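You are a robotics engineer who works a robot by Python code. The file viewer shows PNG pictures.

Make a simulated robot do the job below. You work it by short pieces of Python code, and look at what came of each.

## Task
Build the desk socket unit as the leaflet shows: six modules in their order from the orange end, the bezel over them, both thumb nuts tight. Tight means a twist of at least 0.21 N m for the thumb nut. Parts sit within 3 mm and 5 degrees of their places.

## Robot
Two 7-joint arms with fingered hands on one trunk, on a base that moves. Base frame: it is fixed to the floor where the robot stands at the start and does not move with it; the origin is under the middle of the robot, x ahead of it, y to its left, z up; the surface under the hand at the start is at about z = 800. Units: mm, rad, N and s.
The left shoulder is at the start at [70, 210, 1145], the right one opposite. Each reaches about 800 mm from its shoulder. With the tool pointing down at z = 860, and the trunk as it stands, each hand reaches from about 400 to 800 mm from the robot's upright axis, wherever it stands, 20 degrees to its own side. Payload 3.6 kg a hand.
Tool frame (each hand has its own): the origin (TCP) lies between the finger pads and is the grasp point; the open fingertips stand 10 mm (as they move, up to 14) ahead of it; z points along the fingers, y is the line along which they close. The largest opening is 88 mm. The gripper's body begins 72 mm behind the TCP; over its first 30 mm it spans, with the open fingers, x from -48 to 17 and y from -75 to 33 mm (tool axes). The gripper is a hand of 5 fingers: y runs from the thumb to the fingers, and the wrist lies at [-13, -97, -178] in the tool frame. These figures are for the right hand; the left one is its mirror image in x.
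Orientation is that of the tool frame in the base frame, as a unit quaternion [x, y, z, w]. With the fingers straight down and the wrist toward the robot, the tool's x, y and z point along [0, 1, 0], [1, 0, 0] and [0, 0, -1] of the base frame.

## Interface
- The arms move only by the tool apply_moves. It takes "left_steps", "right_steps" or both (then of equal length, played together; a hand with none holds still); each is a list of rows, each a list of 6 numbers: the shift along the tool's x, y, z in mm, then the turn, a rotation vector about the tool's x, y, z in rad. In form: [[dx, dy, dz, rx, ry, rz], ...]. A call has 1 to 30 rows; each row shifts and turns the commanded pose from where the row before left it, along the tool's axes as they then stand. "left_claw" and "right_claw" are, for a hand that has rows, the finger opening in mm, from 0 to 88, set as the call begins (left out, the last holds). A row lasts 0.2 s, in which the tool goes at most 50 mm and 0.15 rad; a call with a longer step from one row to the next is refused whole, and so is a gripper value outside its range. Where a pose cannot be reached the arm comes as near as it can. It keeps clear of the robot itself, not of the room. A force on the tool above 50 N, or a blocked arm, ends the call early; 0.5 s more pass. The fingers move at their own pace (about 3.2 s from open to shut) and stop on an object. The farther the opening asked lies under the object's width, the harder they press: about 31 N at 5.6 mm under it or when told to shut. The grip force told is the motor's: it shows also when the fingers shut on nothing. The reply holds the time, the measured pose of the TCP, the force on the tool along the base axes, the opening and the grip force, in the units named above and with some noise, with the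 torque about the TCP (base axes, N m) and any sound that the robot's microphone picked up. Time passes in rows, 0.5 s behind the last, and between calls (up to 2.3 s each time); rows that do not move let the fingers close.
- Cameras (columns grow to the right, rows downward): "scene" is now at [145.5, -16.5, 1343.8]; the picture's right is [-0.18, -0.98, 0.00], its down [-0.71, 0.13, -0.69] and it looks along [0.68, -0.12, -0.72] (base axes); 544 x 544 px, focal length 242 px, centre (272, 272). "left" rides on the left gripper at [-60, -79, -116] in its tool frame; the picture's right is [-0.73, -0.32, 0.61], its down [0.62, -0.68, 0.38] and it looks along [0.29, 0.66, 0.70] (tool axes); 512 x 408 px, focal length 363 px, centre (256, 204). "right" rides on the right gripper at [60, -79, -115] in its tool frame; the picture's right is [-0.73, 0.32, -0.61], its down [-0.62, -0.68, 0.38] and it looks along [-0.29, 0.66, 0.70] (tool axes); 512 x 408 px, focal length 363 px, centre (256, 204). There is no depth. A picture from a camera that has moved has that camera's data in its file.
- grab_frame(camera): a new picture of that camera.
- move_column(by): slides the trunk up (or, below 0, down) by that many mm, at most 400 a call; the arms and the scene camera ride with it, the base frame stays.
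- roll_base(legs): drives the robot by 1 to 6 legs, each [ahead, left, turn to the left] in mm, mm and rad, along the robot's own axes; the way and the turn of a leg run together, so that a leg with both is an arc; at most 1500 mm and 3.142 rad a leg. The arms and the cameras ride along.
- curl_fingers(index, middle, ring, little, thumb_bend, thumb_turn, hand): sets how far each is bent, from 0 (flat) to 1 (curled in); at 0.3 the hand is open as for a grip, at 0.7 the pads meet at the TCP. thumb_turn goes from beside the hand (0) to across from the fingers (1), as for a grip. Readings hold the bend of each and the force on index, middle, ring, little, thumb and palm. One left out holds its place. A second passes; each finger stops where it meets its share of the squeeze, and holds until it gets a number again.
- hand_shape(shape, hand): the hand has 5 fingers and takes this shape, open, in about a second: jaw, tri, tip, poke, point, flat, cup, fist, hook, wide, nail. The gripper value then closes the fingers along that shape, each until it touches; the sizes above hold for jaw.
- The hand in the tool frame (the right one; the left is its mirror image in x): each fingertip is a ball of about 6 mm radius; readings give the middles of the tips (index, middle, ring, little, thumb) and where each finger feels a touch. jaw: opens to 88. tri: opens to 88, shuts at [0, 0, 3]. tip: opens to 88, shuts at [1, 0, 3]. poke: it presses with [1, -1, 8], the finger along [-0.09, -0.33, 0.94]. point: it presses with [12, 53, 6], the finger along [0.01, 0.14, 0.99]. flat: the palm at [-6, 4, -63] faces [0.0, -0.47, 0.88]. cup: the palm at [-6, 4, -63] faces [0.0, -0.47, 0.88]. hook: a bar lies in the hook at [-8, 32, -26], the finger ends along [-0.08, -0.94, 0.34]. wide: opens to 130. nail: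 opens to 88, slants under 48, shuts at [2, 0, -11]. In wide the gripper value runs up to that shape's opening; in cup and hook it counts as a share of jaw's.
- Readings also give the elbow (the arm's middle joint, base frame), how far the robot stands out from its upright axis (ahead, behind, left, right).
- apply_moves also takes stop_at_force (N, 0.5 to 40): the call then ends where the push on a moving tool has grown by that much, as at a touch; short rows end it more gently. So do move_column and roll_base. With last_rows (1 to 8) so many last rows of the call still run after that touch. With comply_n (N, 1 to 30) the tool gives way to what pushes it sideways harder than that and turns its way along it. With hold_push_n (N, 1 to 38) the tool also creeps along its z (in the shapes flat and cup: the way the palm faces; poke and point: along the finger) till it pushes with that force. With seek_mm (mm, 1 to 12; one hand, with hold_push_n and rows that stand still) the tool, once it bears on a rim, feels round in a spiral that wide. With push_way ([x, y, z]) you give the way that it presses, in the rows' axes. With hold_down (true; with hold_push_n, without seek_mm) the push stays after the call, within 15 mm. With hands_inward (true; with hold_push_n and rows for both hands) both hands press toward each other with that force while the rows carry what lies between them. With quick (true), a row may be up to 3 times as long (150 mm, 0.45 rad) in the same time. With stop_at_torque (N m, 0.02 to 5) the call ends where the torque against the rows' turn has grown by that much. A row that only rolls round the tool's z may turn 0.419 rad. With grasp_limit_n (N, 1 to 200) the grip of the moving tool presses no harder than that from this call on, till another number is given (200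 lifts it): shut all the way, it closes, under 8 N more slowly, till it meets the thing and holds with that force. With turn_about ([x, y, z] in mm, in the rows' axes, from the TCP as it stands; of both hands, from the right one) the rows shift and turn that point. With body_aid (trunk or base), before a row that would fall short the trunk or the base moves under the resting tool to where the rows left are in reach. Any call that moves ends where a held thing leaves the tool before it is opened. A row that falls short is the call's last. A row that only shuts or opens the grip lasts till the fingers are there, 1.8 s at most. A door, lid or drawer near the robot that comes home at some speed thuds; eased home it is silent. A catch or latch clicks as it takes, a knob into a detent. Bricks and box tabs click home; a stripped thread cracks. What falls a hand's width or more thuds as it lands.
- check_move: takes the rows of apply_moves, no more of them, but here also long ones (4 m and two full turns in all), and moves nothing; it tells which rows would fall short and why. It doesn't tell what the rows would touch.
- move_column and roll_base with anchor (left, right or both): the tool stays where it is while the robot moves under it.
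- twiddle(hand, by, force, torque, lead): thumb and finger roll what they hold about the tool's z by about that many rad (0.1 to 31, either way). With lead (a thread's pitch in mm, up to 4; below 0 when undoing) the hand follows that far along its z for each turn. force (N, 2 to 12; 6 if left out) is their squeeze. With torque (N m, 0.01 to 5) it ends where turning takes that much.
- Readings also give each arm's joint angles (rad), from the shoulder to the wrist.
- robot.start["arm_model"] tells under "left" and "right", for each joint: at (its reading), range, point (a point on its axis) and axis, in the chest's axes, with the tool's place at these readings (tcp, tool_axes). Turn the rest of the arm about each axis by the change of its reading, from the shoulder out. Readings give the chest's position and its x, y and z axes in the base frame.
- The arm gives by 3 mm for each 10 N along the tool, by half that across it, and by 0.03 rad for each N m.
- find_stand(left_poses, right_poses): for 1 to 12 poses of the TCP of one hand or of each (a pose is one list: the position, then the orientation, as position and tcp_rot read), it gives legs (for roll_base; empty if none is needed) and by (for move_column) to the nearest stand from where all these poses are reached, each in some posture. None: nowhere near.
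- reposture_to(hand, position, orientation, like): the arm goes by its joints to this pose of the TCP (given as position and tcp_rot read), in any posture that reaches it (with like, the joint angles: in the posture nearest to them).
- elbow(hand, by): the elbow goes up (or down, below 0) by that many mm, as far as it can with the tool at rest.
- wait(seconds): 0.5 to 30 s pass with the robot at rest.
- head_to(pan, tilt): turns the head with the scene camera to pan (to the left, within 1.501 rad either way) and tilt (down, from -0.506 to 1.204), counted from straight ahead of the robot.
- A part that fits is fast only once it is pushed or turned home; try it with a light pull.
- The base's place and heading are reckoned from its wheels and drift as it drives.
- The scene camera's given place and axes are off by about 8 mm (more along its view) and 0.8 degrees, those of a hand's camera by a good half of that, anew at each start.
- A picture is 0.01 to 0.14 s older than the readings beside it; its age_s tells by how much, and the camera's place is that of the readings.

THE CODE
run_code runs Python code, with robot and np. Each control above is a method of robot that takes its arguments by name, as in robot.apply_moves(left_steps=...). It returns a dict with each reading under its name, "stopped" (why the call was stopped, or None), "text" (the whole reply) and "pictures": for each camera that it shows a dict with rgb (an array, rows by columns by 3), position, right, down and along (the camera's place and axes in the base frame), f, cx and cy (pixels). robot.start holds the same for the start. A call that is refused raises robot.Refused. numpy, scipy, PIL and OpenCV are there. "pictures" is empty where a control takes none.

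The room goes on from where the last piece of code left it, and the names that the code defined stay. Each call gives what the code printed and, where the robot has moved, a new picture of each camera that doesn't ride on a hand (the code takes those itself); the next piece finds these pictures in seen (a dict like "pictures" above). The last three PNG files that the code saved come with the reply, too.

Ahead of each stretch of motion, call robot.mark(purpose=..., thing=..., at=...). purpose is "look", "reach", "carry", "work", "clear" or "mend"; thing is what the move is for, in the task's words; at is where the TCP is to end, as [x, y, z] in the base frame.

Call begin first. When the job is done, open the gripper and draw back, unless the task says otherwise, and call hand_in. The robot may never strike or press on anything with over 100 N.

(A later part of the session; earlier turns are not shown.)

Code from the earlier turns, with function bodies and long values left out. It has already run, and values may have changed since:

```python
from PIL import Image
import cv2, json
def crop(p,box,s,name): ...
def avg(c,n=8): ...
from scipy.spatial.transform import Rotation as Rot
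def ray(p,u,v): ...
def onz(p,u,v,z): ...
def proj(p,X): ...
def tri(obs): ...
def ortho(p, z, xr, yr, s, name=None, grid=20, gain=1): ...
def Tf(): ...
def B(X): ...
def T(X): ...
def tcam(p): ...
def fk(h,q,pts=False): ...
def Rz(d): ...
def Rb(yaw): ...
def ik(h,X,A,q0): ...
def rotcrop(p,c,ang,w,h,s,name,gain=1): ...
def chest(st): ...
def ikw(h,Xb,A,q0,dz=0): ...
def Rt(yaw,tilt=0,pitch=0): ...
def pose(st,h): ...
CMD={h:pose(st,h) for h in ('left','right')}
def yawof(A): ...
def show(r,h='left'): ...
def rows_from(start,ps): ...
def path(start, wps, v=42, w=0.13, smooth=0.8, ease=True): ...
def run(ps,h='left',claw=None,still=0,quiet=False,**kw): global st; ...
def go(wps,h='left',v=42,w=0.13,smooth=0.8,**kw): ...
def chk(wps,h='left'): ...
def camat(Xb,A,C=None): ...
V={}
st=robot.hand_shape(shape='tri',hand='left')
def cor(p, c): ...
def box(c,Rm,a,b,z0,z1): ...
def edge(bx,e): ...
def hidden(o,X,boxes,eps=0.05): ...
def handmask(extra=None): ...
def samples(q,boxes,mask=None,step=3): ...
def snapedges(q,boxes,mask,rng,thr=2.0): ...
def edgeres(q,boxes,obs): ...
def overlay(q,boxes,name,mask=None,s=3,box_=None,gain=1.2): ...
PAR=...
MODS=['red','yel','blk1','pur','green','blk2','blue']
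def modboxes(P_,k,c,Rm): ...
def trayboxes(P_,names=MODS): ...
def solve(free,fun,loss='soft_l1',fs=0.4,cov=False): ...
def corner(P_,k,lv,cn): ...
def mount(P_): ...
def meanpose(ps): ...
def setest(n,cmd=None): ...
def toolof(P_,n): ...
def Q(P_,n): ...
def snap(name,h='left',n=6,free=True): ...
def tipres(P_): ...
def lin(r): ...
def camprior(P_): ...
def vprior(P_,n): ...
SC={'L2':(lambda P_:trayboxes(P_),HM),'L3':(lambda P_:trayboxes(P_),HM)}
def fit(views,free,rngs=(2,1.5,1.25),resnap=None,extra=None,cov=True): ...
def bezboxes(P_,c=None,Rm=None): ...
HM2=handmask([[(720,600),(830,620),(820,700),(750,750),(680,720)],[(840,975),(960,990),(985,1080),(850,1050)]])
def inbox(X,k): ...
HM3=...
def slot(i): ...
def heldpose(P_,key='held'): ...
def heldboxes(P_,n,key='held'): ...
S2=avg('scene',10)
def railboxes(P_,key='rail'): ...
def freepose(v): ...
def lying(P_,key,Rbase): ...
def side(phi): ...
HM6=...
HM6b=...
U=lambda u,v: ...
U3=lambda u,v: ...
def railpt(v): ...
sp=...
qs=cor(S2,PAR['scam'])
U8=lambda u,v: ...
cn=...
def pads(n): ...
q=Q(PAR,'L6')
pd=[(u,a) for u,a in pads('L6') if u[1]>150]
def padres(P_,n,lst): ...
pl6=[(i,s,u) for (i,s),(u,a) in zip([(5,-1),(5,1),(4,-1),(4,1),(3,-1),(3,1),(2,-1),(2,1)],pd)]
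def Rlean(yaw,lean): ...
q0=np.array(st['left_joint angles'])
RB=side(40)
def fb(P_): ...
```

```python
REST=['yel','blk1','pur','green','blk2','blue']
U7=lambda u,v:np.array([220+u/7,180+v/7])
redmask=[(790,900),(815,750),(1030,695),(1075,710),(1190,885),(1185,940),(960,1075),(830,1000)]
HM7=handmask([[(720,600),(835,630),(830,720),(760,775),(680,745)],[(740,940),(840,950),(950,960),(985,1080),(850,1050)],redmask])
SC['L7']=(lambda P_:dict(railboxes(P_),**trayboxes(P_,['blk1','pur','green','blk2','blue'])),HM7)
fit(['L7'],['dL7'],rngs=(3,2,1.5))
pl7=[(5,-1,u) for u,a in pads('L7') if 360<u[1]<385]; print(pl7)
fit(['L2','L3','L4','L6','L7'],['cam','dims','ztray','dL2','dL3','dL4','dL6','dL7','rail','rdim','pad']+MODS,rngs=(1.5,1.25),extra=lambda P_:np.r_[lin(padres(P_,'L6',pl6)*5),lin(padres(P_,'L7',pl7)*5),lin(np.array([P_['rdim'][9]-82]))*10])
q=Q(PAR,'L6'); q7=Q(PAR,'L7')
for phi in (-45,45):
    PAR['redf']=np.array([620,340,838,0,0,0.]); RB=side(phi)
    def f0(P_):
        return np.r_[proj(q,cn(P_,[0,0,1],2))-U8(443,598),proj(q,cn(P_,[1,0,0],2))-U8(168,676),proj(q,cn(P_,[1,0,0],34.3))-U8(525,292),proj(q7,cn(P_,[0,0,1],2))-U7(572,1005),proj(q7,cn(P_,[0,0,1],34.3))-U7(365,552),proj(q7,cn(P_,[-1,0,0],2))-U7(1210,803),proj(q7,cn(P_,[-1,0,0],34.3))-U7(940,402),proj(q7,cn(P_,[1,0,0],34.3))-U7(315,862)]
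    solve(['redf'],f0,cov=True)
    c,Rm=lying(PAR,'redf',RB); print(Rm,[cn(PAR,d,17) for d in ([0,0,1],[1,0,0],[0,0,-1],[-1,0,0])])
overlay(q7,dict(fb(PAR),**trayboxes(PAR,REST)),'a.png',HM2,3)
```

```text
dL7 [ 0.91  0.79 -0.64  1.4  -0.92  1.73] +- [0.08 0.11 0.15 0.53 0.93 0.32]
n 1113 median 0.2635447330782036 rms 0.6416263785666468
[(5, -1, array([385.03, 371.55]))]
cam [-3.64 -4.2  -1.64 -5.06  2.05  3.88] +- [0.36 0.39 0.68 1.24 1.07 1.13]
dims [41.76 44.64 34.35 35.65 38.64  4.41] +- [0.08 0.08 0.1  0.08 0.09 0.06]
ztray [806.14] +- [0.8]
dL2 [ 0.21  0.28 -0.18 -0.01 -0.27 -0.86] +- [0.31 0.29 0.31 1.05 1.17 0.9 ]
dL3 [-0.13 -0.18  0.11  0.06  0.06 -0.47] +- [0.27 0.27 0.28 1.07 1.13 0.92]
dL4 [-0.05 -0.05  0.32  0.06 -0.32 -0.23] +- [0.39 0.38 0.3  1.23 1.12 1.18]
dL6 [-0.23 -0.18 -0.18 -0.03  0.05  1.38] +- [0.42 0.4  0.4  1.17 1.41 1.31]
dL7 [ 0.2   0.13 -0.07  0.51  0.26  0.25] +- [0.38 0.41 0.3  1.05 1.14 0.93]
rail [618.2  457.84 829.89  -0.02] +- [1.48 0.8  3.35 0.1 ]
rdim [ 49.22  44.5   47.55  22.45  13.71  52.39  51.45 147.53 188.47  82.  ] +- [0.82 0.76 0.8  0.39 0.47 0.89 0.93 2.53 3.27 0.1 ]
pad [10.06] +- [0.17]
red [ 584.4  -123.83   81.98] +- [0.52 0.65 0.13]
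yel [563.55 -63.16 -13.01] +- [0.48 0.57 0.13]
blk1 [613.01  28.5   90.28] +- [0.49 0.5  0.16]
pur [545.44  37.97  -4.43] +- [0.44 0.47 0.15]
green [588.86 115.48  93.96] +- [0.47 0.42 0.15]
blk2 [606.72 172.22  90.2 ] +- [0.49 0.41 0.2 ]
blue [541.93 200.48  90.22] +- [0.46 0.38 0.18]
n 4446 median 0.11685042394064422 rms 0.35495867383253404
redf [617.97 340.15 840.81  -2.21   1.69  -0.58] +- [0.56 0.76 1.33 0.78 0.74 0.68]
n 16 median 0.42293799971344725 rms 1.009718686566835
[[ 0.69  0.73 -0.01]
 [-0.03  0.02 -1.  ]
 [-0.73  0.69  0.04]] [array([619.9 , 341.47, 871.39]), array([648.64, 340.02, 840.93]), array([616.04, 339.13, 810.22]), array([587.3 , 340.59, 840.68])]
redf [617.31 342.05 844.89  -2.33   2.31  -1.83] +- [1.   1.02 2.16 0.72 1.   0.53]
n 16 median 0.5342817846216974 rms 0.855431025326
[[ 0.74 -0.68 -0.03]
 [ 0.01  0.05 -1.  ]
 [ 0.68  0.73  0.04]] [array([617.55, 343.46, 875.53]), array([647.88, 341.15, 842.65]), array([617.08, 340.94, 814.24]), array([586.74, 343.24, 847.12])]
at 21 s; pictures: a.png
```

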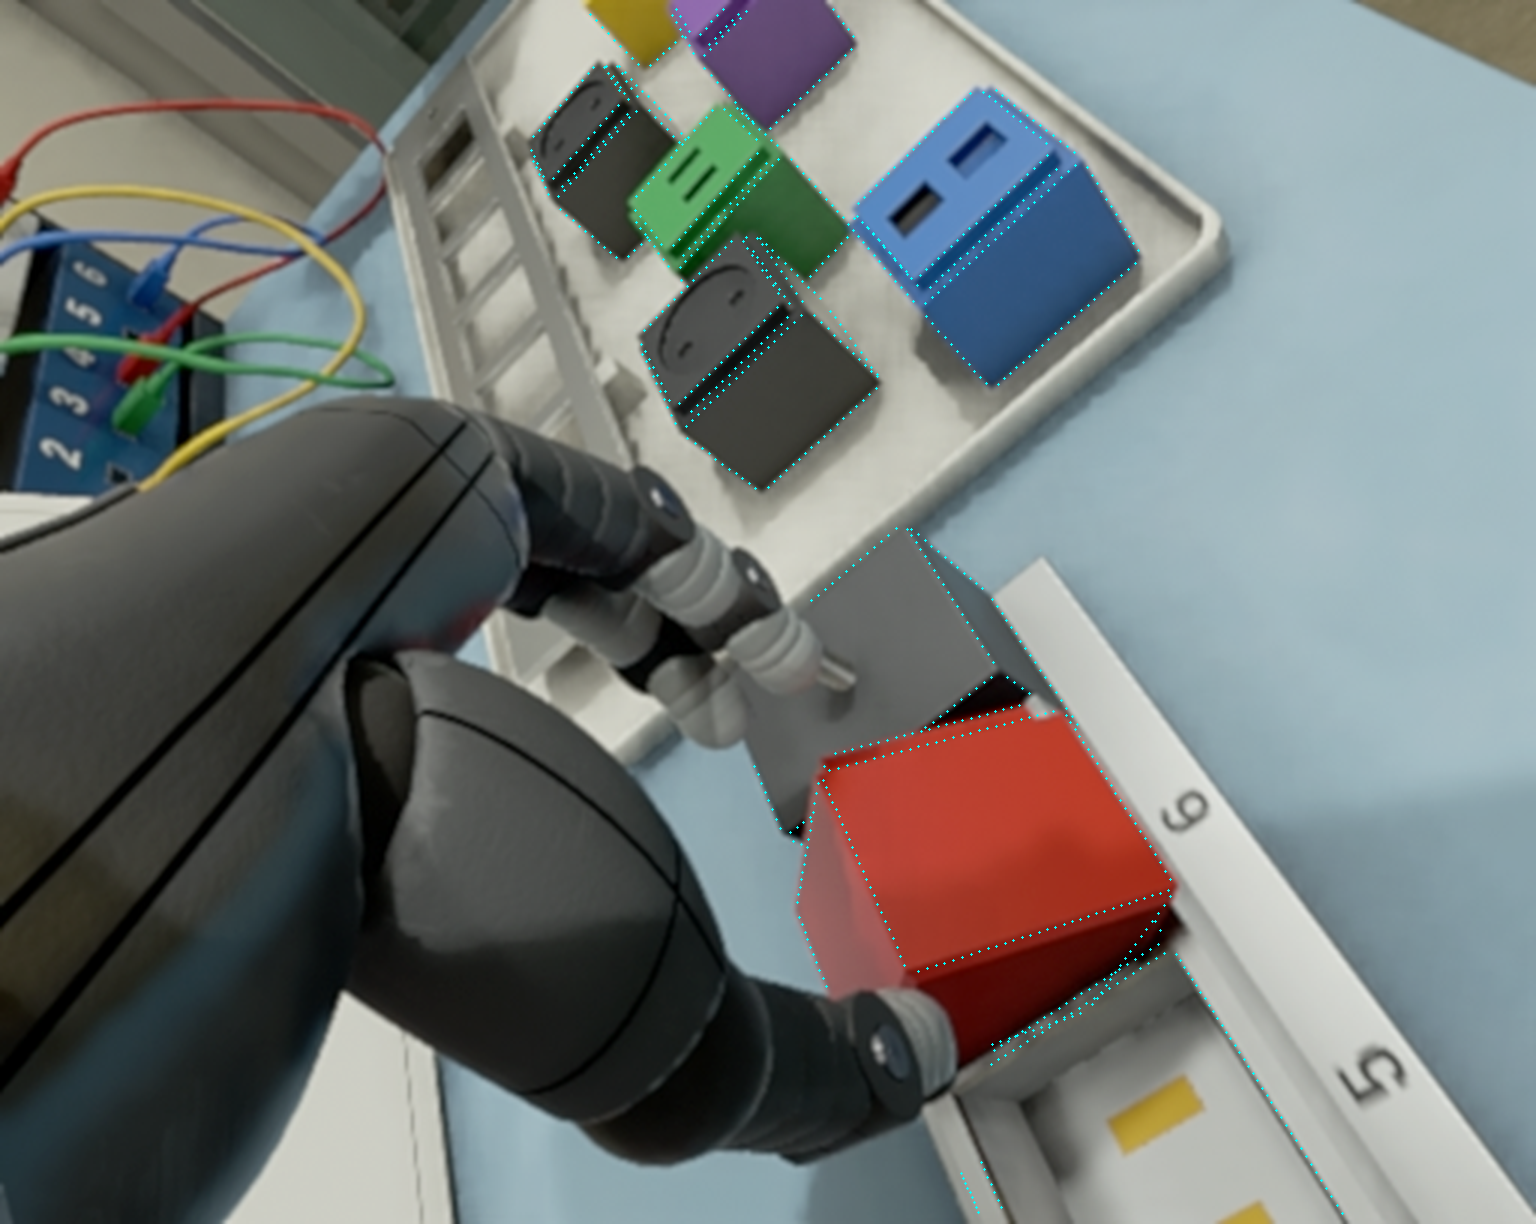

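```python
PAR['rdim'][8]=186
fit(['L6','L7'],['dL6','rail','rdim','pad'],rngs=(2,1.5,1.25),extra=lambda P_:np.r_[lin(padres(P_,'L6',pl6)*5),lin(padres(P_,'L7',pl7)*5),lin(np.array([P_['rdim'][9]-82,P_['rdim'][0]-49.3]))*5])
q=Q(PAR,'L6'); q7=Q(PAR,'L7')
for phi in (45,-45):
    PAR['redf']=np.array([620,340,838,0,0,0.]); RB=side(phi)
    def f0(P_):
        return np.r_[proj(q,cn(P_,[0,0,1],0))-U8(443,598),proj(q,cn(P_,[1,0,0],0))-U8(168,676),proj(q,cn(P_,[1,0,0],34.3))-U8(525,292),proj(q7,cn(P_,[0,0,1],0))-U7(572,1005),proj(q7,cn(P_,[0,0,1],34.3))-U7(365,552),proj(q7,cn(P_,[-1,0,0],0))-U7(1210,803),proj(q7,cn(P_,[-1,0,0],34.3))-U7(940,402),proj(q7,cn(P_,[1,0,0],34.3))-U7(315,862)]
    solve(['redf'],f0,cov=True)
    c,Rm=lying(PAR,'redf',RB); print(Rm,[cn(PAR,d,17) for d in ([0,0,1],[1,0,0],[0,0,-1],[-1,0,0])])
print('stud base',onz(q7,842/3,678/3,PAR['rail'][2]+13.7))
q0=np.array(st['left_joint angles'])
for X in [(530,470,828),(530,520,828)]:
  print(X)
  for yaw,lean in [(-90,-46),(-110,-46),(-125,-46),(-140,-46),(0,-45),(-20,-45),(-35,-45),(-35,-55),(0,45),(0,35),(-20,35),(-35,35),(-20,45)]:
    qq,e=ikw('left',B(X),Rlean(yaw,lean),q0); print('  ',yaw,lean,qq,round(e,1))
```

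```text
dL6 [-0.26 -0.06 -0.15 -0.67  0.14  1.27] +- [0.2  0.17 0.3  1.18 1.39 1.2 ]
rail [618.27 457.91 829.73  -0.02] +- [0.28 0.19 0.8  0.07]
rdim [ 49.29  44.54  47.64  22.52  13.69  52.44  51.51 147.7  188.5   82.  ] +- [0.19 0.19 0.25 0.15 0.35 0.22 0.29 0.64 0.86 0.2 ]
pad [10.06] +- [0.06]
n 1941 median 0.12499999999997102 rms 0.39038131750780697
redf [618.12 340.08 842.88  -0.93   2.2   -0.88] +- [1.98 1.87 3.57 0.92 0.84 0.7 ]
n 16 median 0.48457595992476854 rms 1.1312908790794187
[[ 0.73 -0.68 -0.01]
 [ 0.    0.02 -1.  ]
 [ 0.68  0.73  0.02]] [array([618.28, 340.74, 873.54]), array([648.71, 339.74, 840.68]), array([617.97, 339.73, 812.21]), array([587.53, 340.73, 845.07])]
redf [618.8  338.69 839.1   -0.38   1.39   0.13] +- [0.49 0.57 1.07 0.61 0.62 0.41]
n 16 median 0.17058403900208674 rms 0.2308410000932372
[[ 0.69  0.72  0.  ]
 [-0.    0.01 -1.  ]
 [-0.72  0.69  0.01]] [array([620.56, 339.05, 869.71]), array([649.46, 338.92, 839.38]), array([617.03, 338.63, 808.48]), array([588.13, 338.77, 838.81])]
stud base [619.03 289.61 843.43]
(530, 470, 828)
   -90 -46 [ 1.76  1.81 -2.33  1.86  2.64 -0.56 -2.71] 0.0
   -110 -46 [ 1.26  1.63 -1.89  1.64  2.8  -0.91 -3.  ] 0.0
   -125 -46 [ 0.06  1.48 -0.56  1.47  2.6  -1.23 -3.  ] 0.0
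   -140 -46 [ 0.4   1.41 -0.8   1.42  2.43 -1.41 -3.  ] 20.4
   0 -45 [ 1.8   1.29 -2.57  2.27  0.15 -1.41  1.2 ] 12.0
   -20 -45 [ 0.95  1.55 -1.71  2.32 -0.12 -1.11  0.88] 0.0
   -35 -45 [ 1.26  1.68 -2.03  2.29 -0.25 -0.76  0.78] 0.0
   -35 -55 [ 1.    1.6  -1.89  2.3  -0.48 -0.97  0.87] 0.0
   0 45 [ 1.87  1.69 -2.49  1.64  2.86 -0.61 -0.8 ] 0.0
   0 35 [ 1.11  1.69 -1.76  1.77  2.72 -0.42 -0.72] 0.0
   -20 35 [ 1.07  1.56 -1.66  1.55  2.69 -0.8  -0.89] 0.0
   -35 35 [ 1.2   1.45 -1.75  1.39  2.64 -1.05 -1.01] 0.0
   -20 45 [ 1.01  1.49 -1.64  1.39  2.86 -0.97 -0.95] 0.0
(530, 520, 828)
   -90 -46 [ 1.57  1.76 -2.18  1.68  2.83 -0.7  -2.89] 0.0
   -110 -46 [ 2.    1.64 -2.57  1.45  2.76 -1.09 -3.  ] 3.2
   -125 -46 [-0.01  1.39 -0.37  1.27  2.49 -1.41 -3.  ] 4.1
   -140 -46 [ 0.32  1.44 -0.71  1.38  2.42 -1.41 -3.  ] 50.0
   0 -45 [ 1.    1.5  -1.68  2.21  0.07 -1.33  0.98] 0.0
   -20 -45 [ 1.18  1.66 -1.92  2.23 -0.13 -0.92  0.87] 0.0
   -35 -45 [ 2.01  1.95 -2.57  2.18  0.07 -0.54  0.24] 0.0
   -35 -55 [ 1.38  1.72 -2.21  2.19 -0.53 -0.75  0.88] 0.0
   0 45 [ 1.97  1.69 -2.57  1.47  2.86 -0.76 -0.81] 5.7
   0 35 [ 1.12  1.67 -1.77  1.58  2.84 -0.59 -0.84] 0.0
   -20 35 [ 1.07  1.53 -1.66  1.34  2.75 -0.96 -0.99] 0.0
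   -35 35 [ 1.32  1.4  -1.92  1.15  2.74 -1.21 -1.14] 0.0
   -20 45 [ 0.87  1.44 -1.48  1.15  2.86 -1.16 -0.99] 0.0
at 21 s; pictures: none, as the robot has not moved
```

```python
G=np.array([620.3,337.4,852.6])
r=go([(G+[0,0,12],Rb(-90)),(G,Rb(-90))],v=8,stop_at_force=4)
r=run([],claw=0,still=1,grasp_limit_n=10)
print(st['left_fingertips']); snap('L8')
G=T(CMD['left'][0])
r=go([(G+[0,0,4],Rb(-90))],v=8)
print(st['left_fingertips']); snap('L9')
st=robot.wait(seconds=1.5); show(st); print(st['left_fingertips']); snap('L10')
ims=[V[n]['rgb'][150:380,190:420] for n in ('L8','L9','L10')]
Image.fromarray(np.hstack(ims)).resize((1725,575),Image.LANCZOS).save('a.png')
d=np.abs(V['L10']['rgb'].astype(int)-V['L9']['rgb']); Image.fromarray(np.clip(d*4,0,255).astype(np.uint8)).resize((1024,816)).save('b.png')
```

```text
t 23.0 stop stopped in row 6 (left hand): the force on the tool changed by as much as was asked; the commanded pose now lies on the row's line, as far along as the tool got | pos [619.57 336.5  855.1 ] ypr [-89.81  -0.11   0.02] cmd [619.57 336.5  855.1 ] | F [-0.38  0.18  1.  ] M [ 0.02 -0.05  0.  ] gap 47.7 grip 0.1 [0.3, 0.0, 0.0, 0.0, 0.0, 0.0]
   > left joints allow a turn about the tool's z of: [1.047, -2.094]
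   > stopped in row 6 (left hand): the force on the tool changed by as much as was asked; the commanded pose now lies on the row's line, as far along as the tool got
t 24.5 stop None | pos [619.52 336.06 855.  ] ypr [-89.81  -0.11   0.02] cmd [619.57 336.5  855.1 ] | F [-1.11  0.13  1.8 ] M [-0.04 -0.03 -0.01] gap 36.2 grip 10.2 [5.9, 4.8, 0.0, 0.1, 9.1, 0.0]
   > left_mean force: [-0.11, -0.06, 1.15]
   > left_touch: [[-7.5, 22.1, 4.8], [6.7, 22.1, 2.9], -, -, [0.0, -19.4, 2.2]]
   > right_mean force: [0.04, -0.13, 0.1]
   > left joints allow a turn about the tool's z of: [1.047, -2.094]
[[-6.8, 24.8, 3.1], [7.3, 23.7, 3.3], [20.6, -6.0, -50.2], [29.7, -6.2, -55.8], [0.0, -23.3, 1.2]]
t 25.4 stop None | pos [620.69 336.37 856.8 ] ypr [-89.81   0.     0.  ] cmd [619.57 336.5  859.1 ] | F [-0.08  0.5  -0.5 ] M [ 0.01 -0.01  0.  ] gap 36.1 grip 10.0 [4.5, 4.5, 0.0, 0.0, 9.3, 0.1]
   > left_touch: [[-6.5, 20.1, 3.5], [6.9, 20.0, 3.1], -, -, [0.3, -21.7, 1.6]]
   > left joints allow a turn about the tool's z of: [0.873, -2.094]
[[-6.3, 24.6, 3.1], [7.3, 23.7, 3.3], [21.5, -5.3, -53.7], [31.0, -5.1, -59.6], [0.0, -25.8, 2.0]]
t 26.9 stop None | pos [620.78 336.41 856.7 ] ypr [-89.81   0.     0.  ] cmd [619.57 336.5  859.1 ] | F [ 0.03  0.22 -0.1 ] M [-0.01 -0.01  0.03] gap 36.1 grip 10.2 [4.7, 4.6, 0.1, 0.0, 9.3, 0.0]
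   > left_mean force: [0.08, -0.12, -0.53]
   > left_touch: [[-6.9, 19.1, 3.4], [6.9, 19.5, 2.7], -, -, [0.2, -20.6, 1.8]]
   > right_mean force: [-0.02, 0.02, 0.38]
[[-6.3, 24.6, 3.1], [7.3, 23.7, 3.3], [21.3, -4.6, -55.3], [31.0, -5.1, -59.6], [0.0, -25.8, 2.0]]
at 27 s; pictures: scene, a.png, b.png
```

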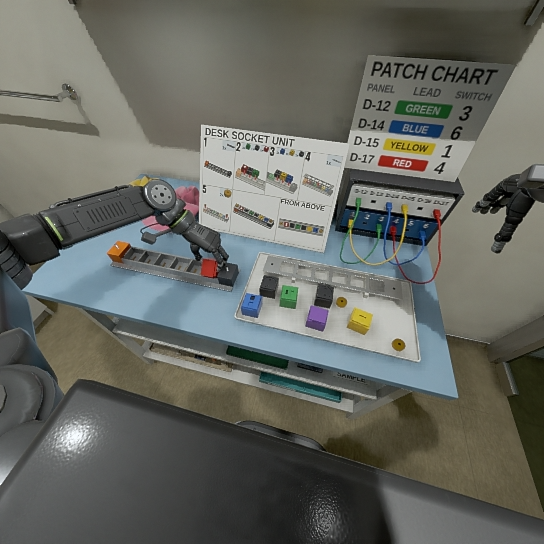

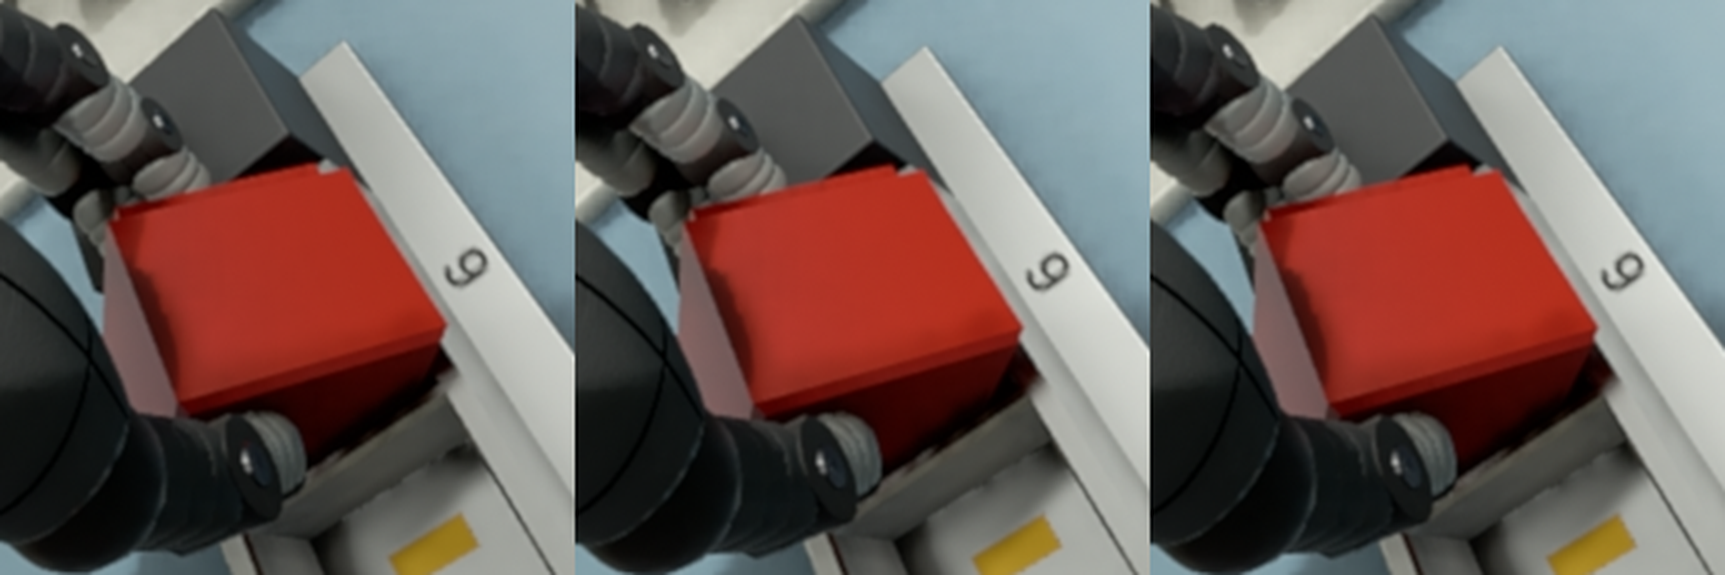

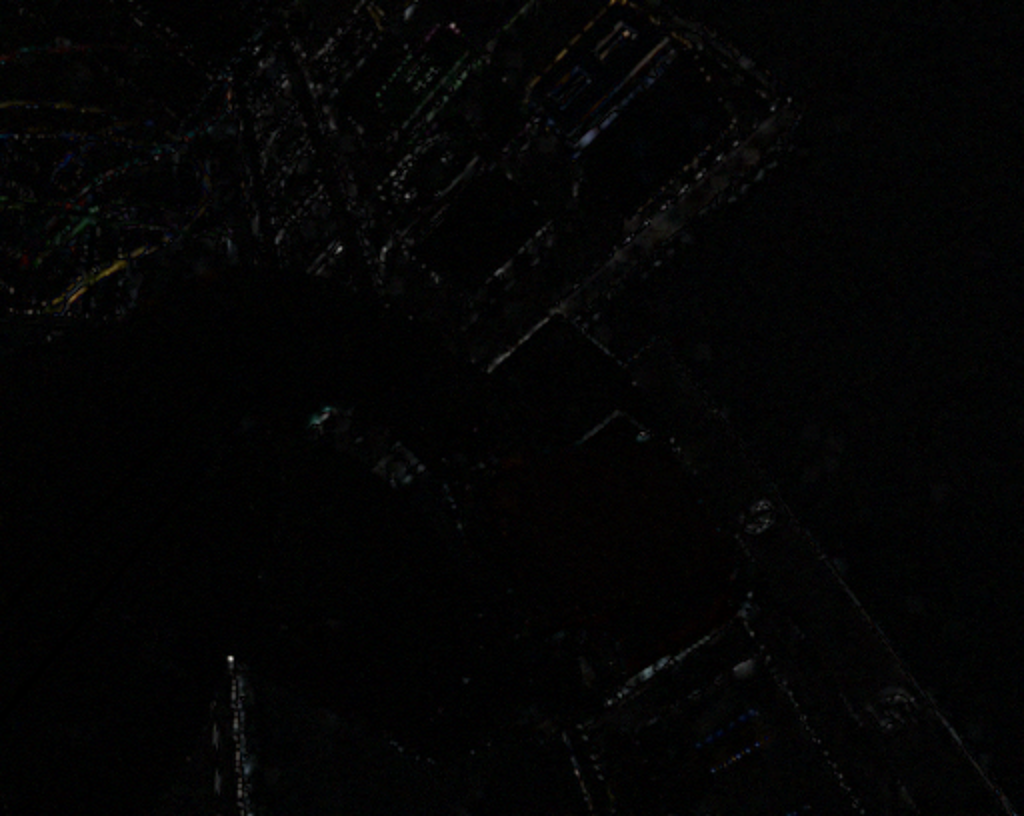

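```python
def fitheld(n,c0,Rm0,mask=HM3,rngs=(4,3,2,1.5,1.25),prior=None,name='a.png'):
    # module pose in the tool frame from one picture; c = middle of the chamfer-edge plane
    PAR['hh']=np.r_[c0,0,0,0.]
    q=camat(np.zeros(3),np.eye(3),mount(PAR)); q['rgb']=V[n]['rgb']
    bx=lambda P_: modboxes(P_,'held',P_['hh'][:3],freepose(P_['hh'])@Rm0)
    for rng in rngs:
        o=snapedges(q,bx(PAR),mask,rng)
        solve(['hh'],lambda P_:np.r_[edgeres(q,bx(P_),o)*2,lin((P_['hh']-np.r_[c0,0,0,0])/np.array([4,2,4,5,5,5]))],fs=0.6,cov=rng==rngs[-1])
    if name: overlay(q,bx(PAR),name,mask,5,(190,170,420,380))
    return PAR['hh'][:3].copy(),freepose(PAR['hh'])@Rm0
X,A=toolof(PAR,'L8'); c,Rm=lying(PAR,'redf',RB); print(A.T@(c-X))
H=fitheld('L10',A.T@(c-X),A.T@Rm); print(H)
ang=np.degrees(np.arctan2(H[1][2,0],H[1][0,0])); print(ang)
for Lf in (400,450):
  for y1 in (-105,-120):
    print(Lf,y1)
    chk([((620,337,895),Rb(-90)),((525,Lf,870),Rlean(y1,-46)),((525,Lf,835),Rlean(y1,-46)),((510,Lf,875),Rlean(y1,-46)),((515,Lf-20,870),Rlean(y1+90,-48)),((525,Lf,825),Rlean(y1+90,-48)),((525,Lf+10,850),Rlean(y1+90,-48)),((525,Lf+50,850),Rlean(-5,42)),((525,Lf+50,825),Rlean(-5,42)),((525,Lf+50,825),Rlean(-5,0)),((618,581,870),Rb(0))])
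```

```text
[ -0.56 -19.84  16.03]
hh [ -1.68 -20.93  11.75  -3.92   4.49   1.81] +- [0.14 0.27 0.5  0.15 0.42 0.27]
n 218 median 0.19591803262387877 rms 0.5629091604143248
(array([ -1.68, -20.93,  11.75]), array([[ 0.74,  0.67, -0.04],
       [ 0.07, -0.03,  1.  ],
       [ 0.66, -0.74, -0.07]]))
41.8085559871155
400 -105
left hand would fall short: row 5, 6, 7, 8 (row 5: joint 4, 5 at its end (1 is at the shoulder); short by 9.0 mm and 0.663 rad; another posture of the arm reaches the last pose; with body_aid the robot looks for a place from which the rows are in reach)
left fingertips at the last pose, as now bent (base frame): [[800.0, 319.0, 866.0], [805.0, 332.0, 866.0], [784.0, 355.0, 924.0], [786.0, 364.0, 928.0], [757.0, 342.0, 867.0]]
400 -120
left hand would fall short: row 5, 6, 7, 8, 9, 10, 11 (row 5: joint 4 at its end (1 is at the shoulder); short by 6.0 mm and 0.401 rad; another posture of the arm reaches the last pose; with body_aid the robot looks for a place from which the rows are in reach)
left fingertips at the last pose, as now bent (base frame): [[801.0, 319.0, 866.0], [805.0, 332.0, 866.0], [784.0, 354.0, 924.0], [786.0, 364.0, 928.0], [757.0, 342.0, 867.0]]
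450 -105
every row is in reach
left fingertips at the last pose, as now bent (base frame): [[800.0, 319.0, 866.0], [805.0, 332.0, 866.0], [784.0, 355.0, 924.0], [786.0, 364.0, 928.0], [757.0, 342.0, 867.0]]
450 -120
every row is in reach
left fingertips at the last pose, as now bent (base frame): [[801.0, 319.0, 866.0], [805.0, 332.0, 866.0], [784.0, 354.0, 924.0], [786.0, 364.0, 928.0], [757.0, 342.0, 867.0]]
at 27 s; pictures: scene, a.png
```

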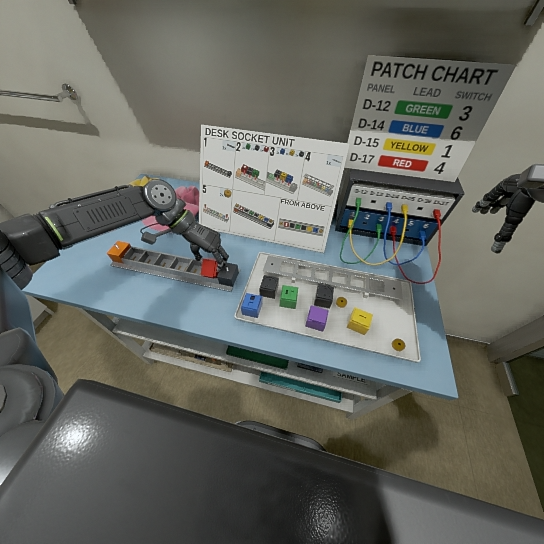

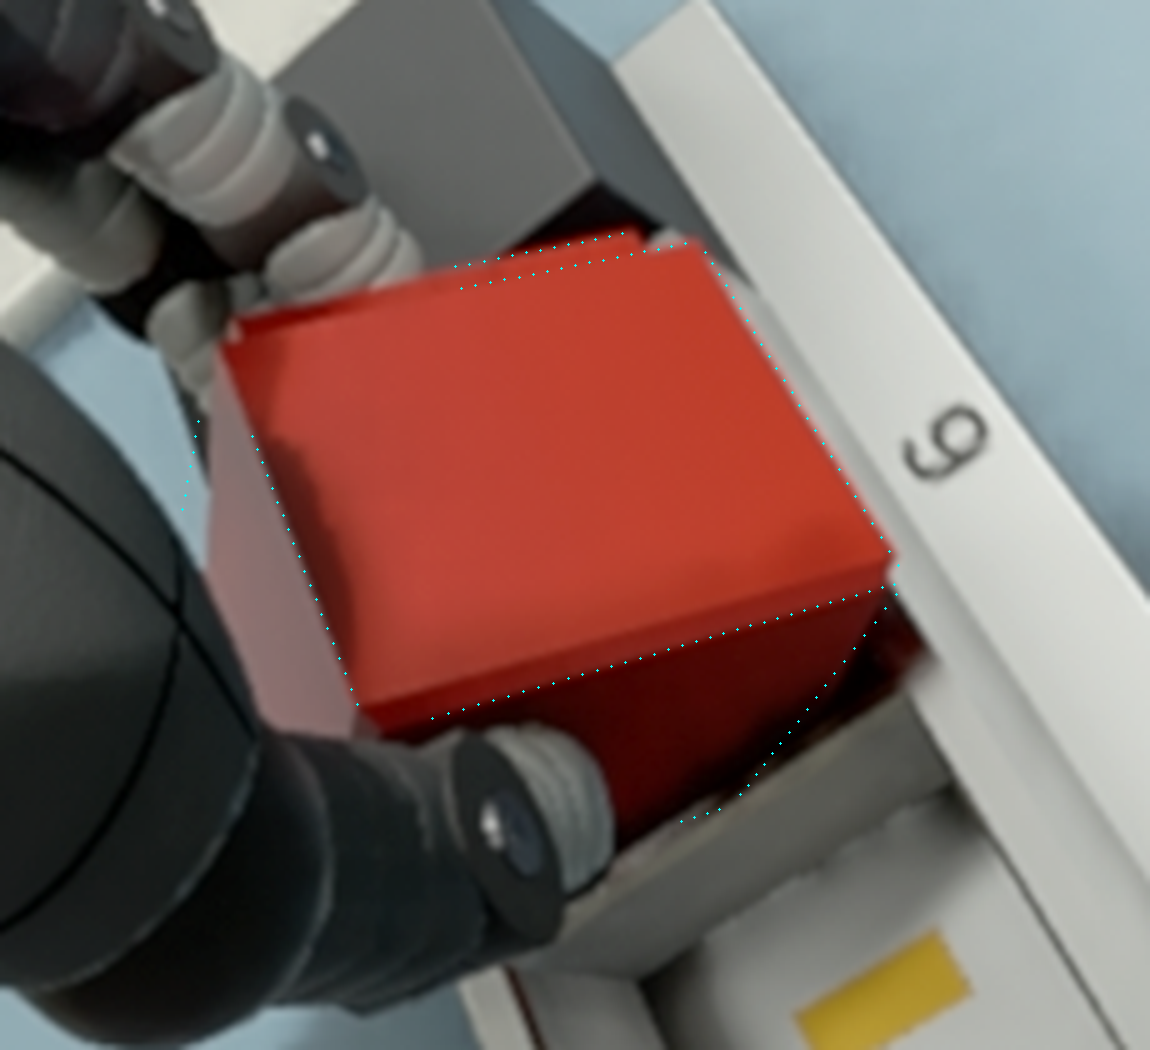

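```python
print('table corner',onz(Q(PAR,'L4'),1062/3,103/3,803),onz(Q(PAR,'L7'),1440/3,42/3,803))
qt=camat(np.zeros(3),np.eye(3),mount(PAR)); c0=A.T@(c-X); Rm0=A.T@Rm; PAR['hh']=np.r_[c0,0,0,0.]; U5=lambda u,v:np.array([190+u/5,170+v/5])
def cn2(P_,d,z):
    s=np.sign(RB.T@d); return P_['hh'][:3]+freepose(P_['hh'])@Rm0@[s[0]*20.9,s[1]*22.3,z]
solve(['hh'],lambda P_:np.r_[proj(qt,cn2(P_,[0,0,1],34.3))-U5(222,350),proj(qt,cn2(P_,[0,0,1],0))-U5(360,705),proj(qt,cn2(P_,[-1,0,0],0))-U5(898,552),proj(qt,cn2(P_,[-1,0,0],34.3))-U5(695,240),lin((P_['hh']-np.r_[c0,0,0,0])/4)],cov=True)
Hc=PAR['hh'][:3]+freepose(PAR['hh'])@Rm0@[0,0,16.2]; HR=freepose(PAR['hh'])@Rm0; print(Hc,HR)
ang=np.degrees(np.arctan2(HR[2,0],HR[0,0])); A1=Rlean(-110,-ang); print(ang,Tf().T@A1@HR)
tgt=np.array([528,460,803+22.3])-T(A1@Hc); print(tgt)
r=go([((620.3,336.5,885),Rb(-90))],v=12)
if not r['stopped']:
    r=go([((605,355,900),Rlean(-92,-5)),(tgt+[0,0,45],A1),(tgt+[0,0,9],A1)],v=22,w=0.09)
print(st['left_joint angles'])
crop(snap('L11'),(0,0,512,408),2,'a.png')
```

```text
table corner [ 449.57 -269.86  803.  ] [449.35 228.02 803.  ]
hh [ -1.77 -18.85  15.93   0.67   0.08  -0.29] +- [0.56 0.93 1.35 1.12 1.26 0.94]
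n 104 median 0.041637575041356074 rms 0.06359477549670155
[-1.7  -2.65 16.04] [[ 0.69  0.72  0.  ]
 [-0.01  0.    1.  ]
 [ 0.72 -0.69  0.01]]
46.27638117440163 [[ 0.94 -0.   -0.33]
 [-0.33 -0.   -0.94]
 [ 0.    1.   -0.  ]]
[517.3  461.07 837.61]
t 28.2 stop None | pos [622.53 335.98 884.3 ] ypr [-89.81   0.     0.  ] cmd [620.3 336.5 885. ] | F [-0.17  0.47  0.2 ] M [-0.01 -0.    0.01] gap 36.1 grip 10.2 [4.6, 4.6, 0.0, 0.0, 9.3, 0.0]
   > left_touch: [[-6.9, 20.0, 3.5], [7.8, 19.7, 3.1], -, -, [-0.4, -21.6, 2.1]]
   > left joints allow a turn about the tool's z of: [0.873, -3.316]
t 31.4 stop None | pos [518.21 461.79 843.6 ] ypr [-109.94   -0.08   46.01] cmd [517.3  461.07 846.61] | F [-0.23  0.34 -0.6 ] M [ 0.02 -0.   -0.04] gap 36.1 grip 9.4 [4.7, 4.6, 0.0, 0.0, 9.2, 0.0]
   > left_touch: [[-7.0, 20.0, 2.9], [7.9, 20.6, 3.4], -, -, [0.4, -20.7, 2.2]]
   > left joints allow a turn about the tool's z of: [4.014, 0.0]
[1.007, 1.696, -1.628, 1.74, 2.801, -0.883, -2.981]
at 31 s; pictures: scene, a.png
```

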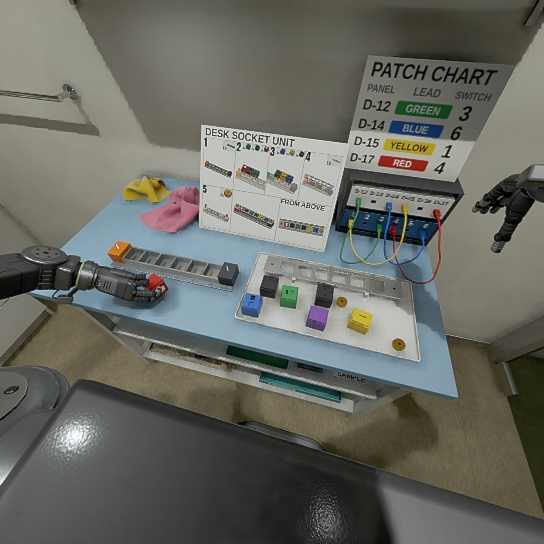

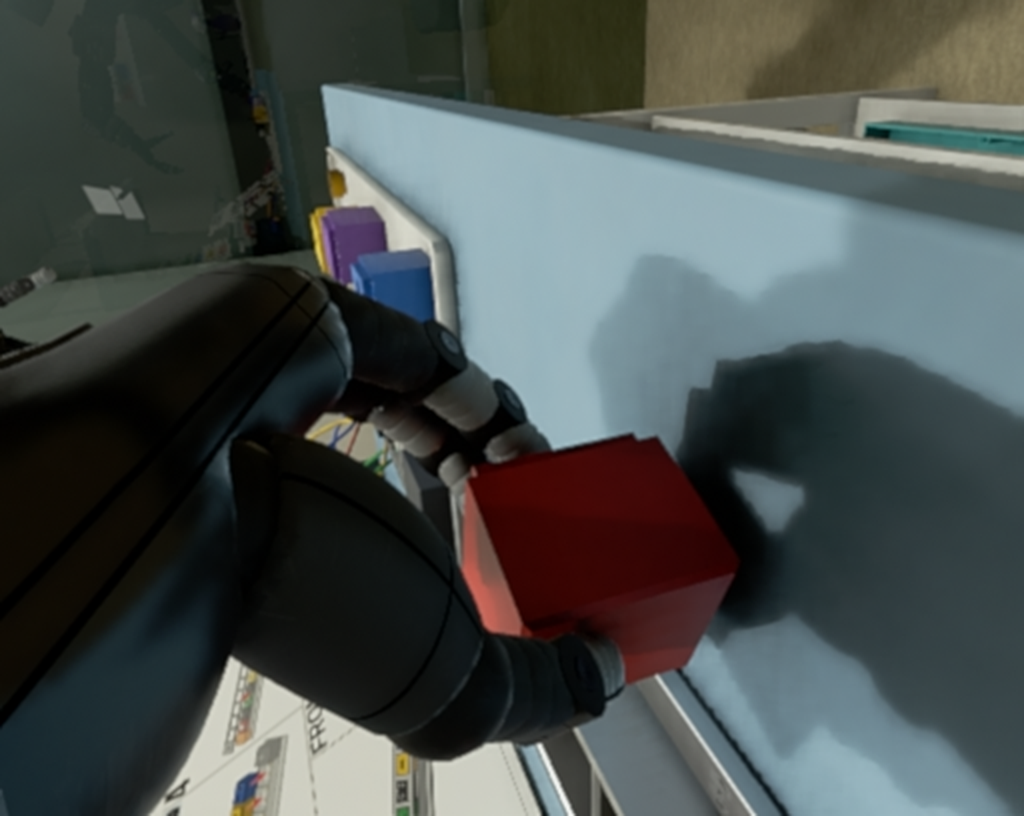

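```python
r=go([(tgt+[0,0,-3],A1)],v=3,stop_at_force=2.5)
X,A=pose(r,'left'); MC=T(X+A@Hc); print('module centre',MC)
r=run([],claw=58,still=1)
A2=Rlean(-19.5,-48); z2=T(A2[:,2]); z1=T(A1[:,2]); cur=T(CMD['left'][0])
wps=[(cur-z1*12+[0,0,28],A1),(MC-z2*30+[0,0,30],A2),(MC-z2*42,A2)]
chk(wps)
r=go(wps,v=30)
print(st['left_joint angles'])
snap('L12')
RM=Rz(-19.5)@np.array([[1,0,0],[0,0,1.],[0,-1,0]]).T
PAR['redf']=np.r_[MC+RM[:,2]*0.95,0,0,0]
SC['L12']=(lambda P_:dict(railboxes(P_),**modboxes(P_,'red',*lying(P_,'redf',RM))),HM2)
overlay(Q(PAR,'L12'),SC['L12'][0](PAR),'a.png',HM2,3)
```

```text
t 33.5 stop stopped in row 6 (left hand): the force on the tool changed by as much as was asked; the commanded pose now lies on the row's line, as far along as the tool got | pos [519.18 462.35 833.4 ] ypr [-109.87   -0.03   45.83] cmd [519.18 462.35 833.4 ] | F [-0.19 -0.07  0.1 ] M [-0.01  0.03  0.03] gap 36.0 grip 10.4 [5.0, 4.8, 0.0, 0.0, 9.6, 0.1]
   > left_touch: [[-7.1, 19.4, 3.8], [8.1, 20.2, 2.7], -, -, [0.5, -21.3, 2.7]]
   > left joints allow a turn about the tool's z of: [4.014, 0.0]
   > stopped in row 6 (left hand): the force on the tool changed by as much as was asked; the commanded pose now lies on the row's line, as far along as the tool got
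module centre [529.78 461.33 821.  ]
t 35.3 stop None | pos [519.46 461.28 833.4 ] ypr [-110.27    0.15   46.25] cmd [519.18 462.35 833.4 ] | F [-0.68  0.71 -0.7 ] M [0.01 0.   0.03] gap 58.9 grip 0.1 [0.0, 0.0, 0.0, 0.0, 0.1, 0.0]
   > left_mean force: [-0.09, 0.06, 0.35]
   > right_mean force: [0.04, 0.04, -0.02]
   > left joints allow a turn about the tool's z of: [4.014, 0.0]
left hand would fall short: row 2, 3 (row 2: joint 4, 5 at its end (1 is at the shoulder); short by 2.0 mm and 0.175 rad; another posture of the arm reaches the last pose; with body_aid the robot looks for a place from which the rows are in reach)
left fingertips at the last pose, as now bent (base frame): [[660.0, 203.0, 843.0], [665.0, 210.0, 853.0], [616.0, 215.0, 897.0], [616.0, 218.0, 908.0], [608.0, 252.0, 847.0]]
t 39.1 stop None | pos [519.74 441.8  870.2 ] ypr [-29.82  -0.32  47.88] cmd [519.37 431.91 849.11] | F [-0.56  0.65  0.  ] M [-0.02  0.05 -0.01] gap 59.1 grip 0.1 [0.1, 0.0, 0.0, 0.0, 0.1, 0.0]
   > left hand out of reach, approached as far as the arm can: row 14 (row 14: joint 4, 5 at its end (1 is at the shoulder); short by 3.0 mm and 0.105 rad)
   > left joints allow a turn about the tool's z of: [0.524, -0.349]
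[-0.731, 2.183, -0.284, 2.487, 2.85, 1.215, -1.682]
at 39 s; pictures: scene, a.png
```

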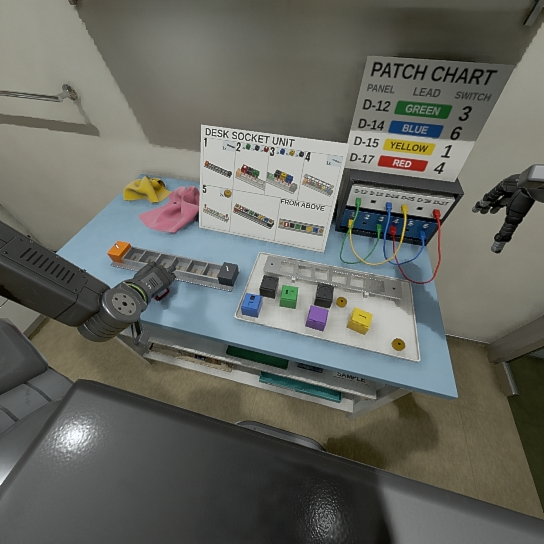

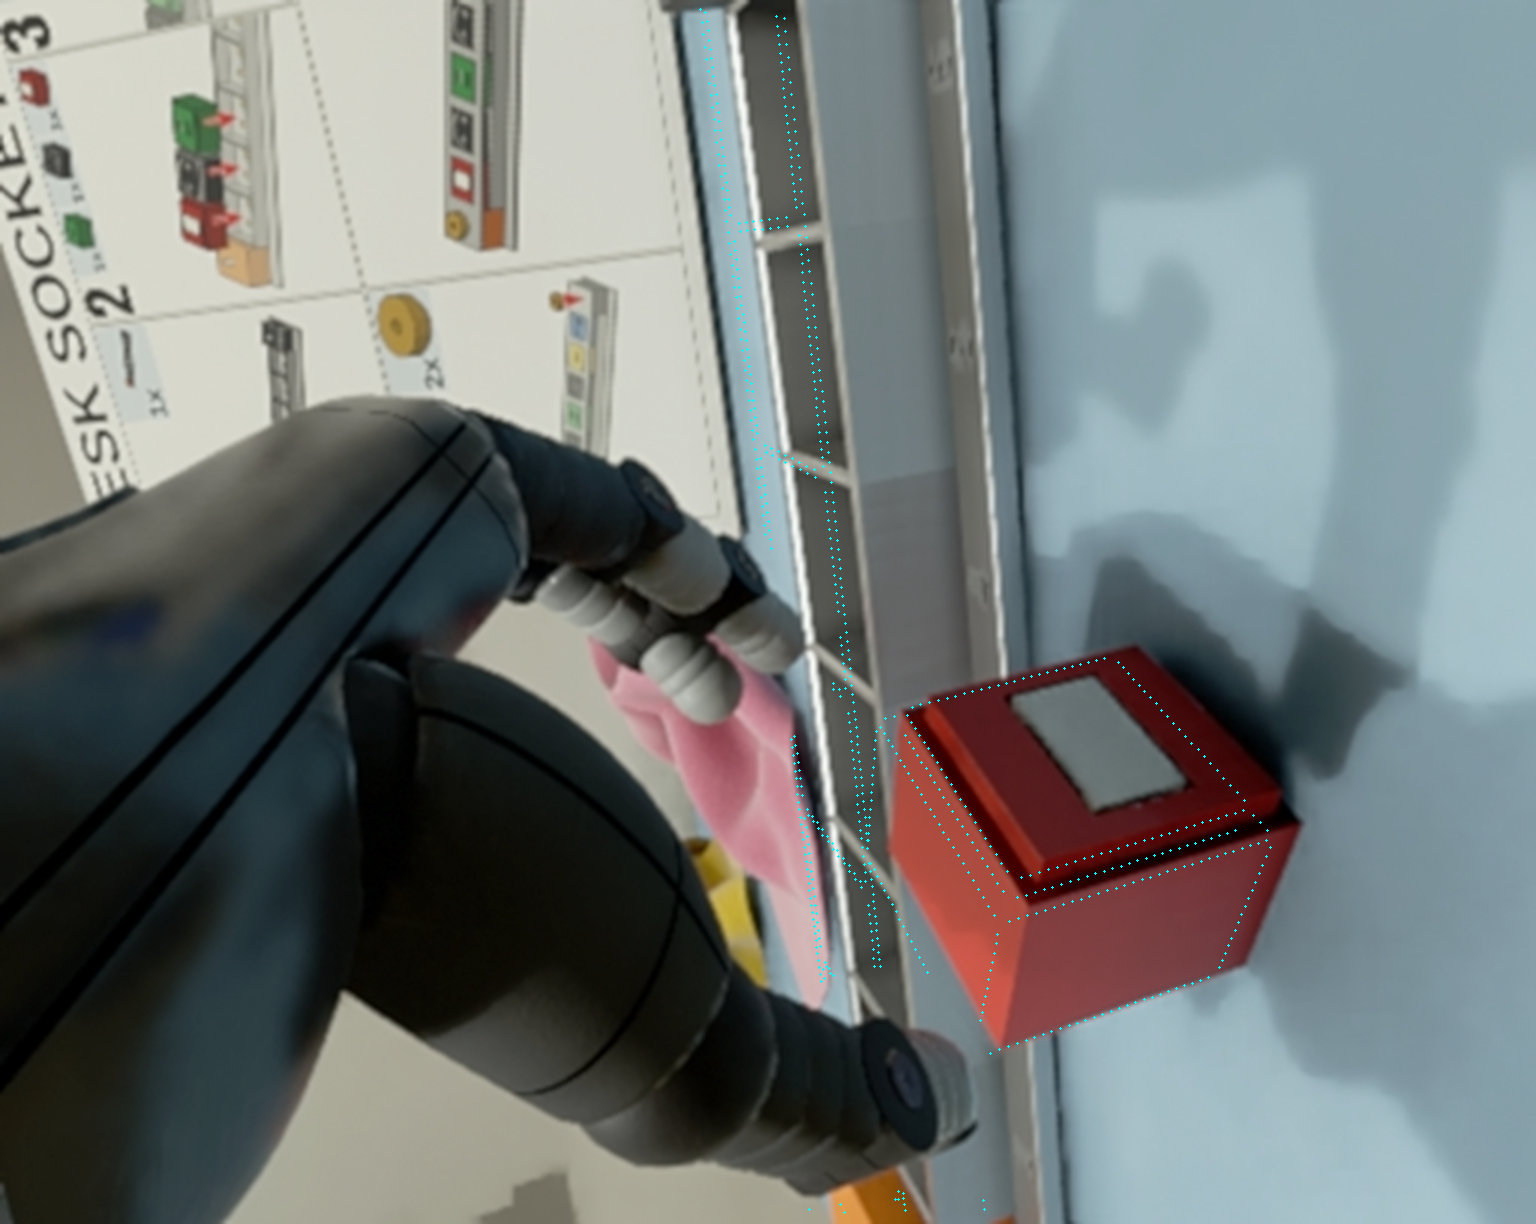

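```python
print(robot.check_move(left_steps=[[0,0,0,0,0,0]])['text']); X,A=pose(st,'left'); print([ (X+A@np.array(t)).round(0) for t in st['left_fingertips']])
CMD['left']=pose(st,'left'); setest('L12')
fit(['L12'],['redf','dL12'],rngs=(4,3,2,1.5))
overlay(Q(PAR,'L12'),SC['L12'][0](PAR),'a.png',HM2,3)
c,Rm=lying(PAR,'redf',RM); print(Rm); MC=PAR['redf'][:3]; ym=np.degrees(np.arctan2(Rm[1,0],Rm[0,0])); print(ym)
q0=np.array(st['left_joint angles'])
for yaw,lean in [(ym,-48),(ym,-44),(ym,-40),(ym-3,-44),(ym-4,-48)]:
    A2=Rlean(yaw,lean); z2=T(A2[:,2])
    print(yaw,lean,ikw('left',B(MC-z2*30),A2,q0),ikw('left',B(MC-z2*3),A2,q0))
    chk([(MC-z2*30,A2),(MC-z2*3,A2),(MC+[0,10,25],Rlean(yaw-3,lean+5)),(MC+[0,10,25],Rlean(0,90+lean)),(MC+[0,10,0],Rlean(0,90+lean)),(MC+[0,10,0],Rlean(0,0))])
```

```text
every row is in reach
left fingertips at the last pose, as now bent (base frame): [[661.0, 209.0, 864.0], [668.0, 216.0, 875.0], [620.0, 229.0, 918.0], [621.0, 231.0, 928.0], [618.0, 267.0, 869.0]]
[array([661., 209., 863.]), array([667., 215., 873.]), array([620., 228., 917.]), array([621., 231., 928.]), array([618., 267., 868.])]
redf [529.04 460.42 822.76   0.19  -0.17  -1.2 ] +- [0.41 0.31 0.22 0.11 0.15 0.12]
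dL12 [ 0.1  -0.06  0.35 -1.08 -2.78 -0.08] +- [0.38 0.3  0.21 0.83 1.76 1.38]
n 1044 median 0.19193524972817763 rms 0.5407739064145876
[[ 0.94 -0.   -0.35]
 [-0.35 -0.   -0.94]
 [ 0.    1.   -0.  ]]
-20.698938185557964
-20.698938185557964 -48 (array([-1.15,  1.72,  0.25,  2.42,  2.86,  1.3 , -2.09]), np.float64(18.616832300690294)) (array([-1.15,  1.75,  0.22,  2.33,  2.86,  1.23, -2.03]), np.float64(13.262676126405342))
left hand would fall short: row 1, 2, 3 (row 1: joint 4, 5 at its end (1 is at the shoulder); short by 24.0 mm and 0.157 rad; another posture of the arm reaches the last pose; with body_aid the robot looks for a place from which the rows are in reach)
left fingertips at the last pose, as now bent (base frame): [[689.0, 243.0, 821.0], [694.0, 256.0, 821.0], [660.0, 283.0, 871.0], [662.0, 292.0, 876.0], [625.0, 274.0, 821.0]]
-20.698938185557964 -44 (array([-0.88,  2.14, -0.2 ,  2.42,  2.86,  1.25, -1.58]), np.float64(24.29500744929897)) (array([-0.94,  2.12, -0.15,  2.33,  2.86,  1.2 , -1.58]), np.float64(17.48805407112241))
left hand would fall short: row 1, 2 (row 1: joint 4, 5 at its end (1 is at the shoulder); short by 23.0 mm and 0.157 rad; another posture of the arm reaches the last pose; with body_aid the robot looks for a place from which the rows are in reach)
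left fingertips at the last pose, as now bent (base frame): [[689.0, 243.0, 821.0], [694.0, 256.0, 821.0], [660.0, 283.0, 871.0], [662.0, 292.0, 876.0], [625.0, 274.0, 821.0]]
-20.698938185557964 -40 (array([-0.92,  2.57, -0.34,  2.41,  2.86,  1.19, -1.07]), np.float64(18.38224244716102)) (array([-1.  ,  2.57, -0.32,  2.32,  2.86,  1.18, -1.04]), np.float64(12.649241304014028))
left hand would fall short: row 1, 2, 5 (row 1: joint 2, 5 at its end (1 is at the shoulder); short by 18.0 mm and 0.157 rad; another posture of the arm reaches the last pose; with body_aid the robot looks for a place from which the rows are in reach)
left fingertips at the last pose, as now bent (base frame): [[689.0, 243.0, 821.0], [694.0, 256.0, 821.0], [660.0, 283.0, 871.0], [662.0, 292.0, 876.0], [625.0, 274.0, 821.0]]
-23.698938185557964 -44 (array([-0.91,  2.35, -0.25,  2.42,  2.86,  1.25, -1.38]), np.float64(14.318575133945998)) (array([-0.96,  2.28, -0.2 ,  2.33,  2.86,  1.2 , -1.43]), np.float64(7.971036744385551))
left hand would fall short: row 1, 2 (row 1: joint 2, 5 at its end (1 is at the shoulder); short by 17.0 mm and 0.087 rad; another posture of the arm reaches the last pose; with body_aid the robot looks for a place from which the rows are in reach)
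left fingertips at the last pose, as now bent (base frame): [[689.0, 243.0, 821.0], [694.0, 256.0, 821.0], [660.0, 283.0, 871.0], [662.0, 292.0, 876.0], [625.0, 274.0, 821.0]]
-24.698938185557964 -48 (array([-0.92,  1.86, -0.03,  2.42,  2.86,  1.25, -1.96]), np.float64(9.709137680768796)) (array([-0.98,  1.93, -0.02,  2.33,  2.86,  1.2 , -1.87]), np.float64(3.9045249130966626))
left hand would fall short: row 1, 2 (row 1: joint 4, 5 at its end (1 is at the shoulder); short by 22.0 mm and 0.087 rad; another posture of the arm reaches the last pose; with body_aid the robot looks for a place from which the rows are in reach)
left fingertips at the last pose, as now bent (base frame): [[689.0, 243.0, 821.0], [694.0, 256.0, 821.0], [660.0, 283.0, 871.0], [662.0, 292.0, 876.0], [624.0, 274.0, 821.0]]
at 39 s; pictures: scene, a.png
```

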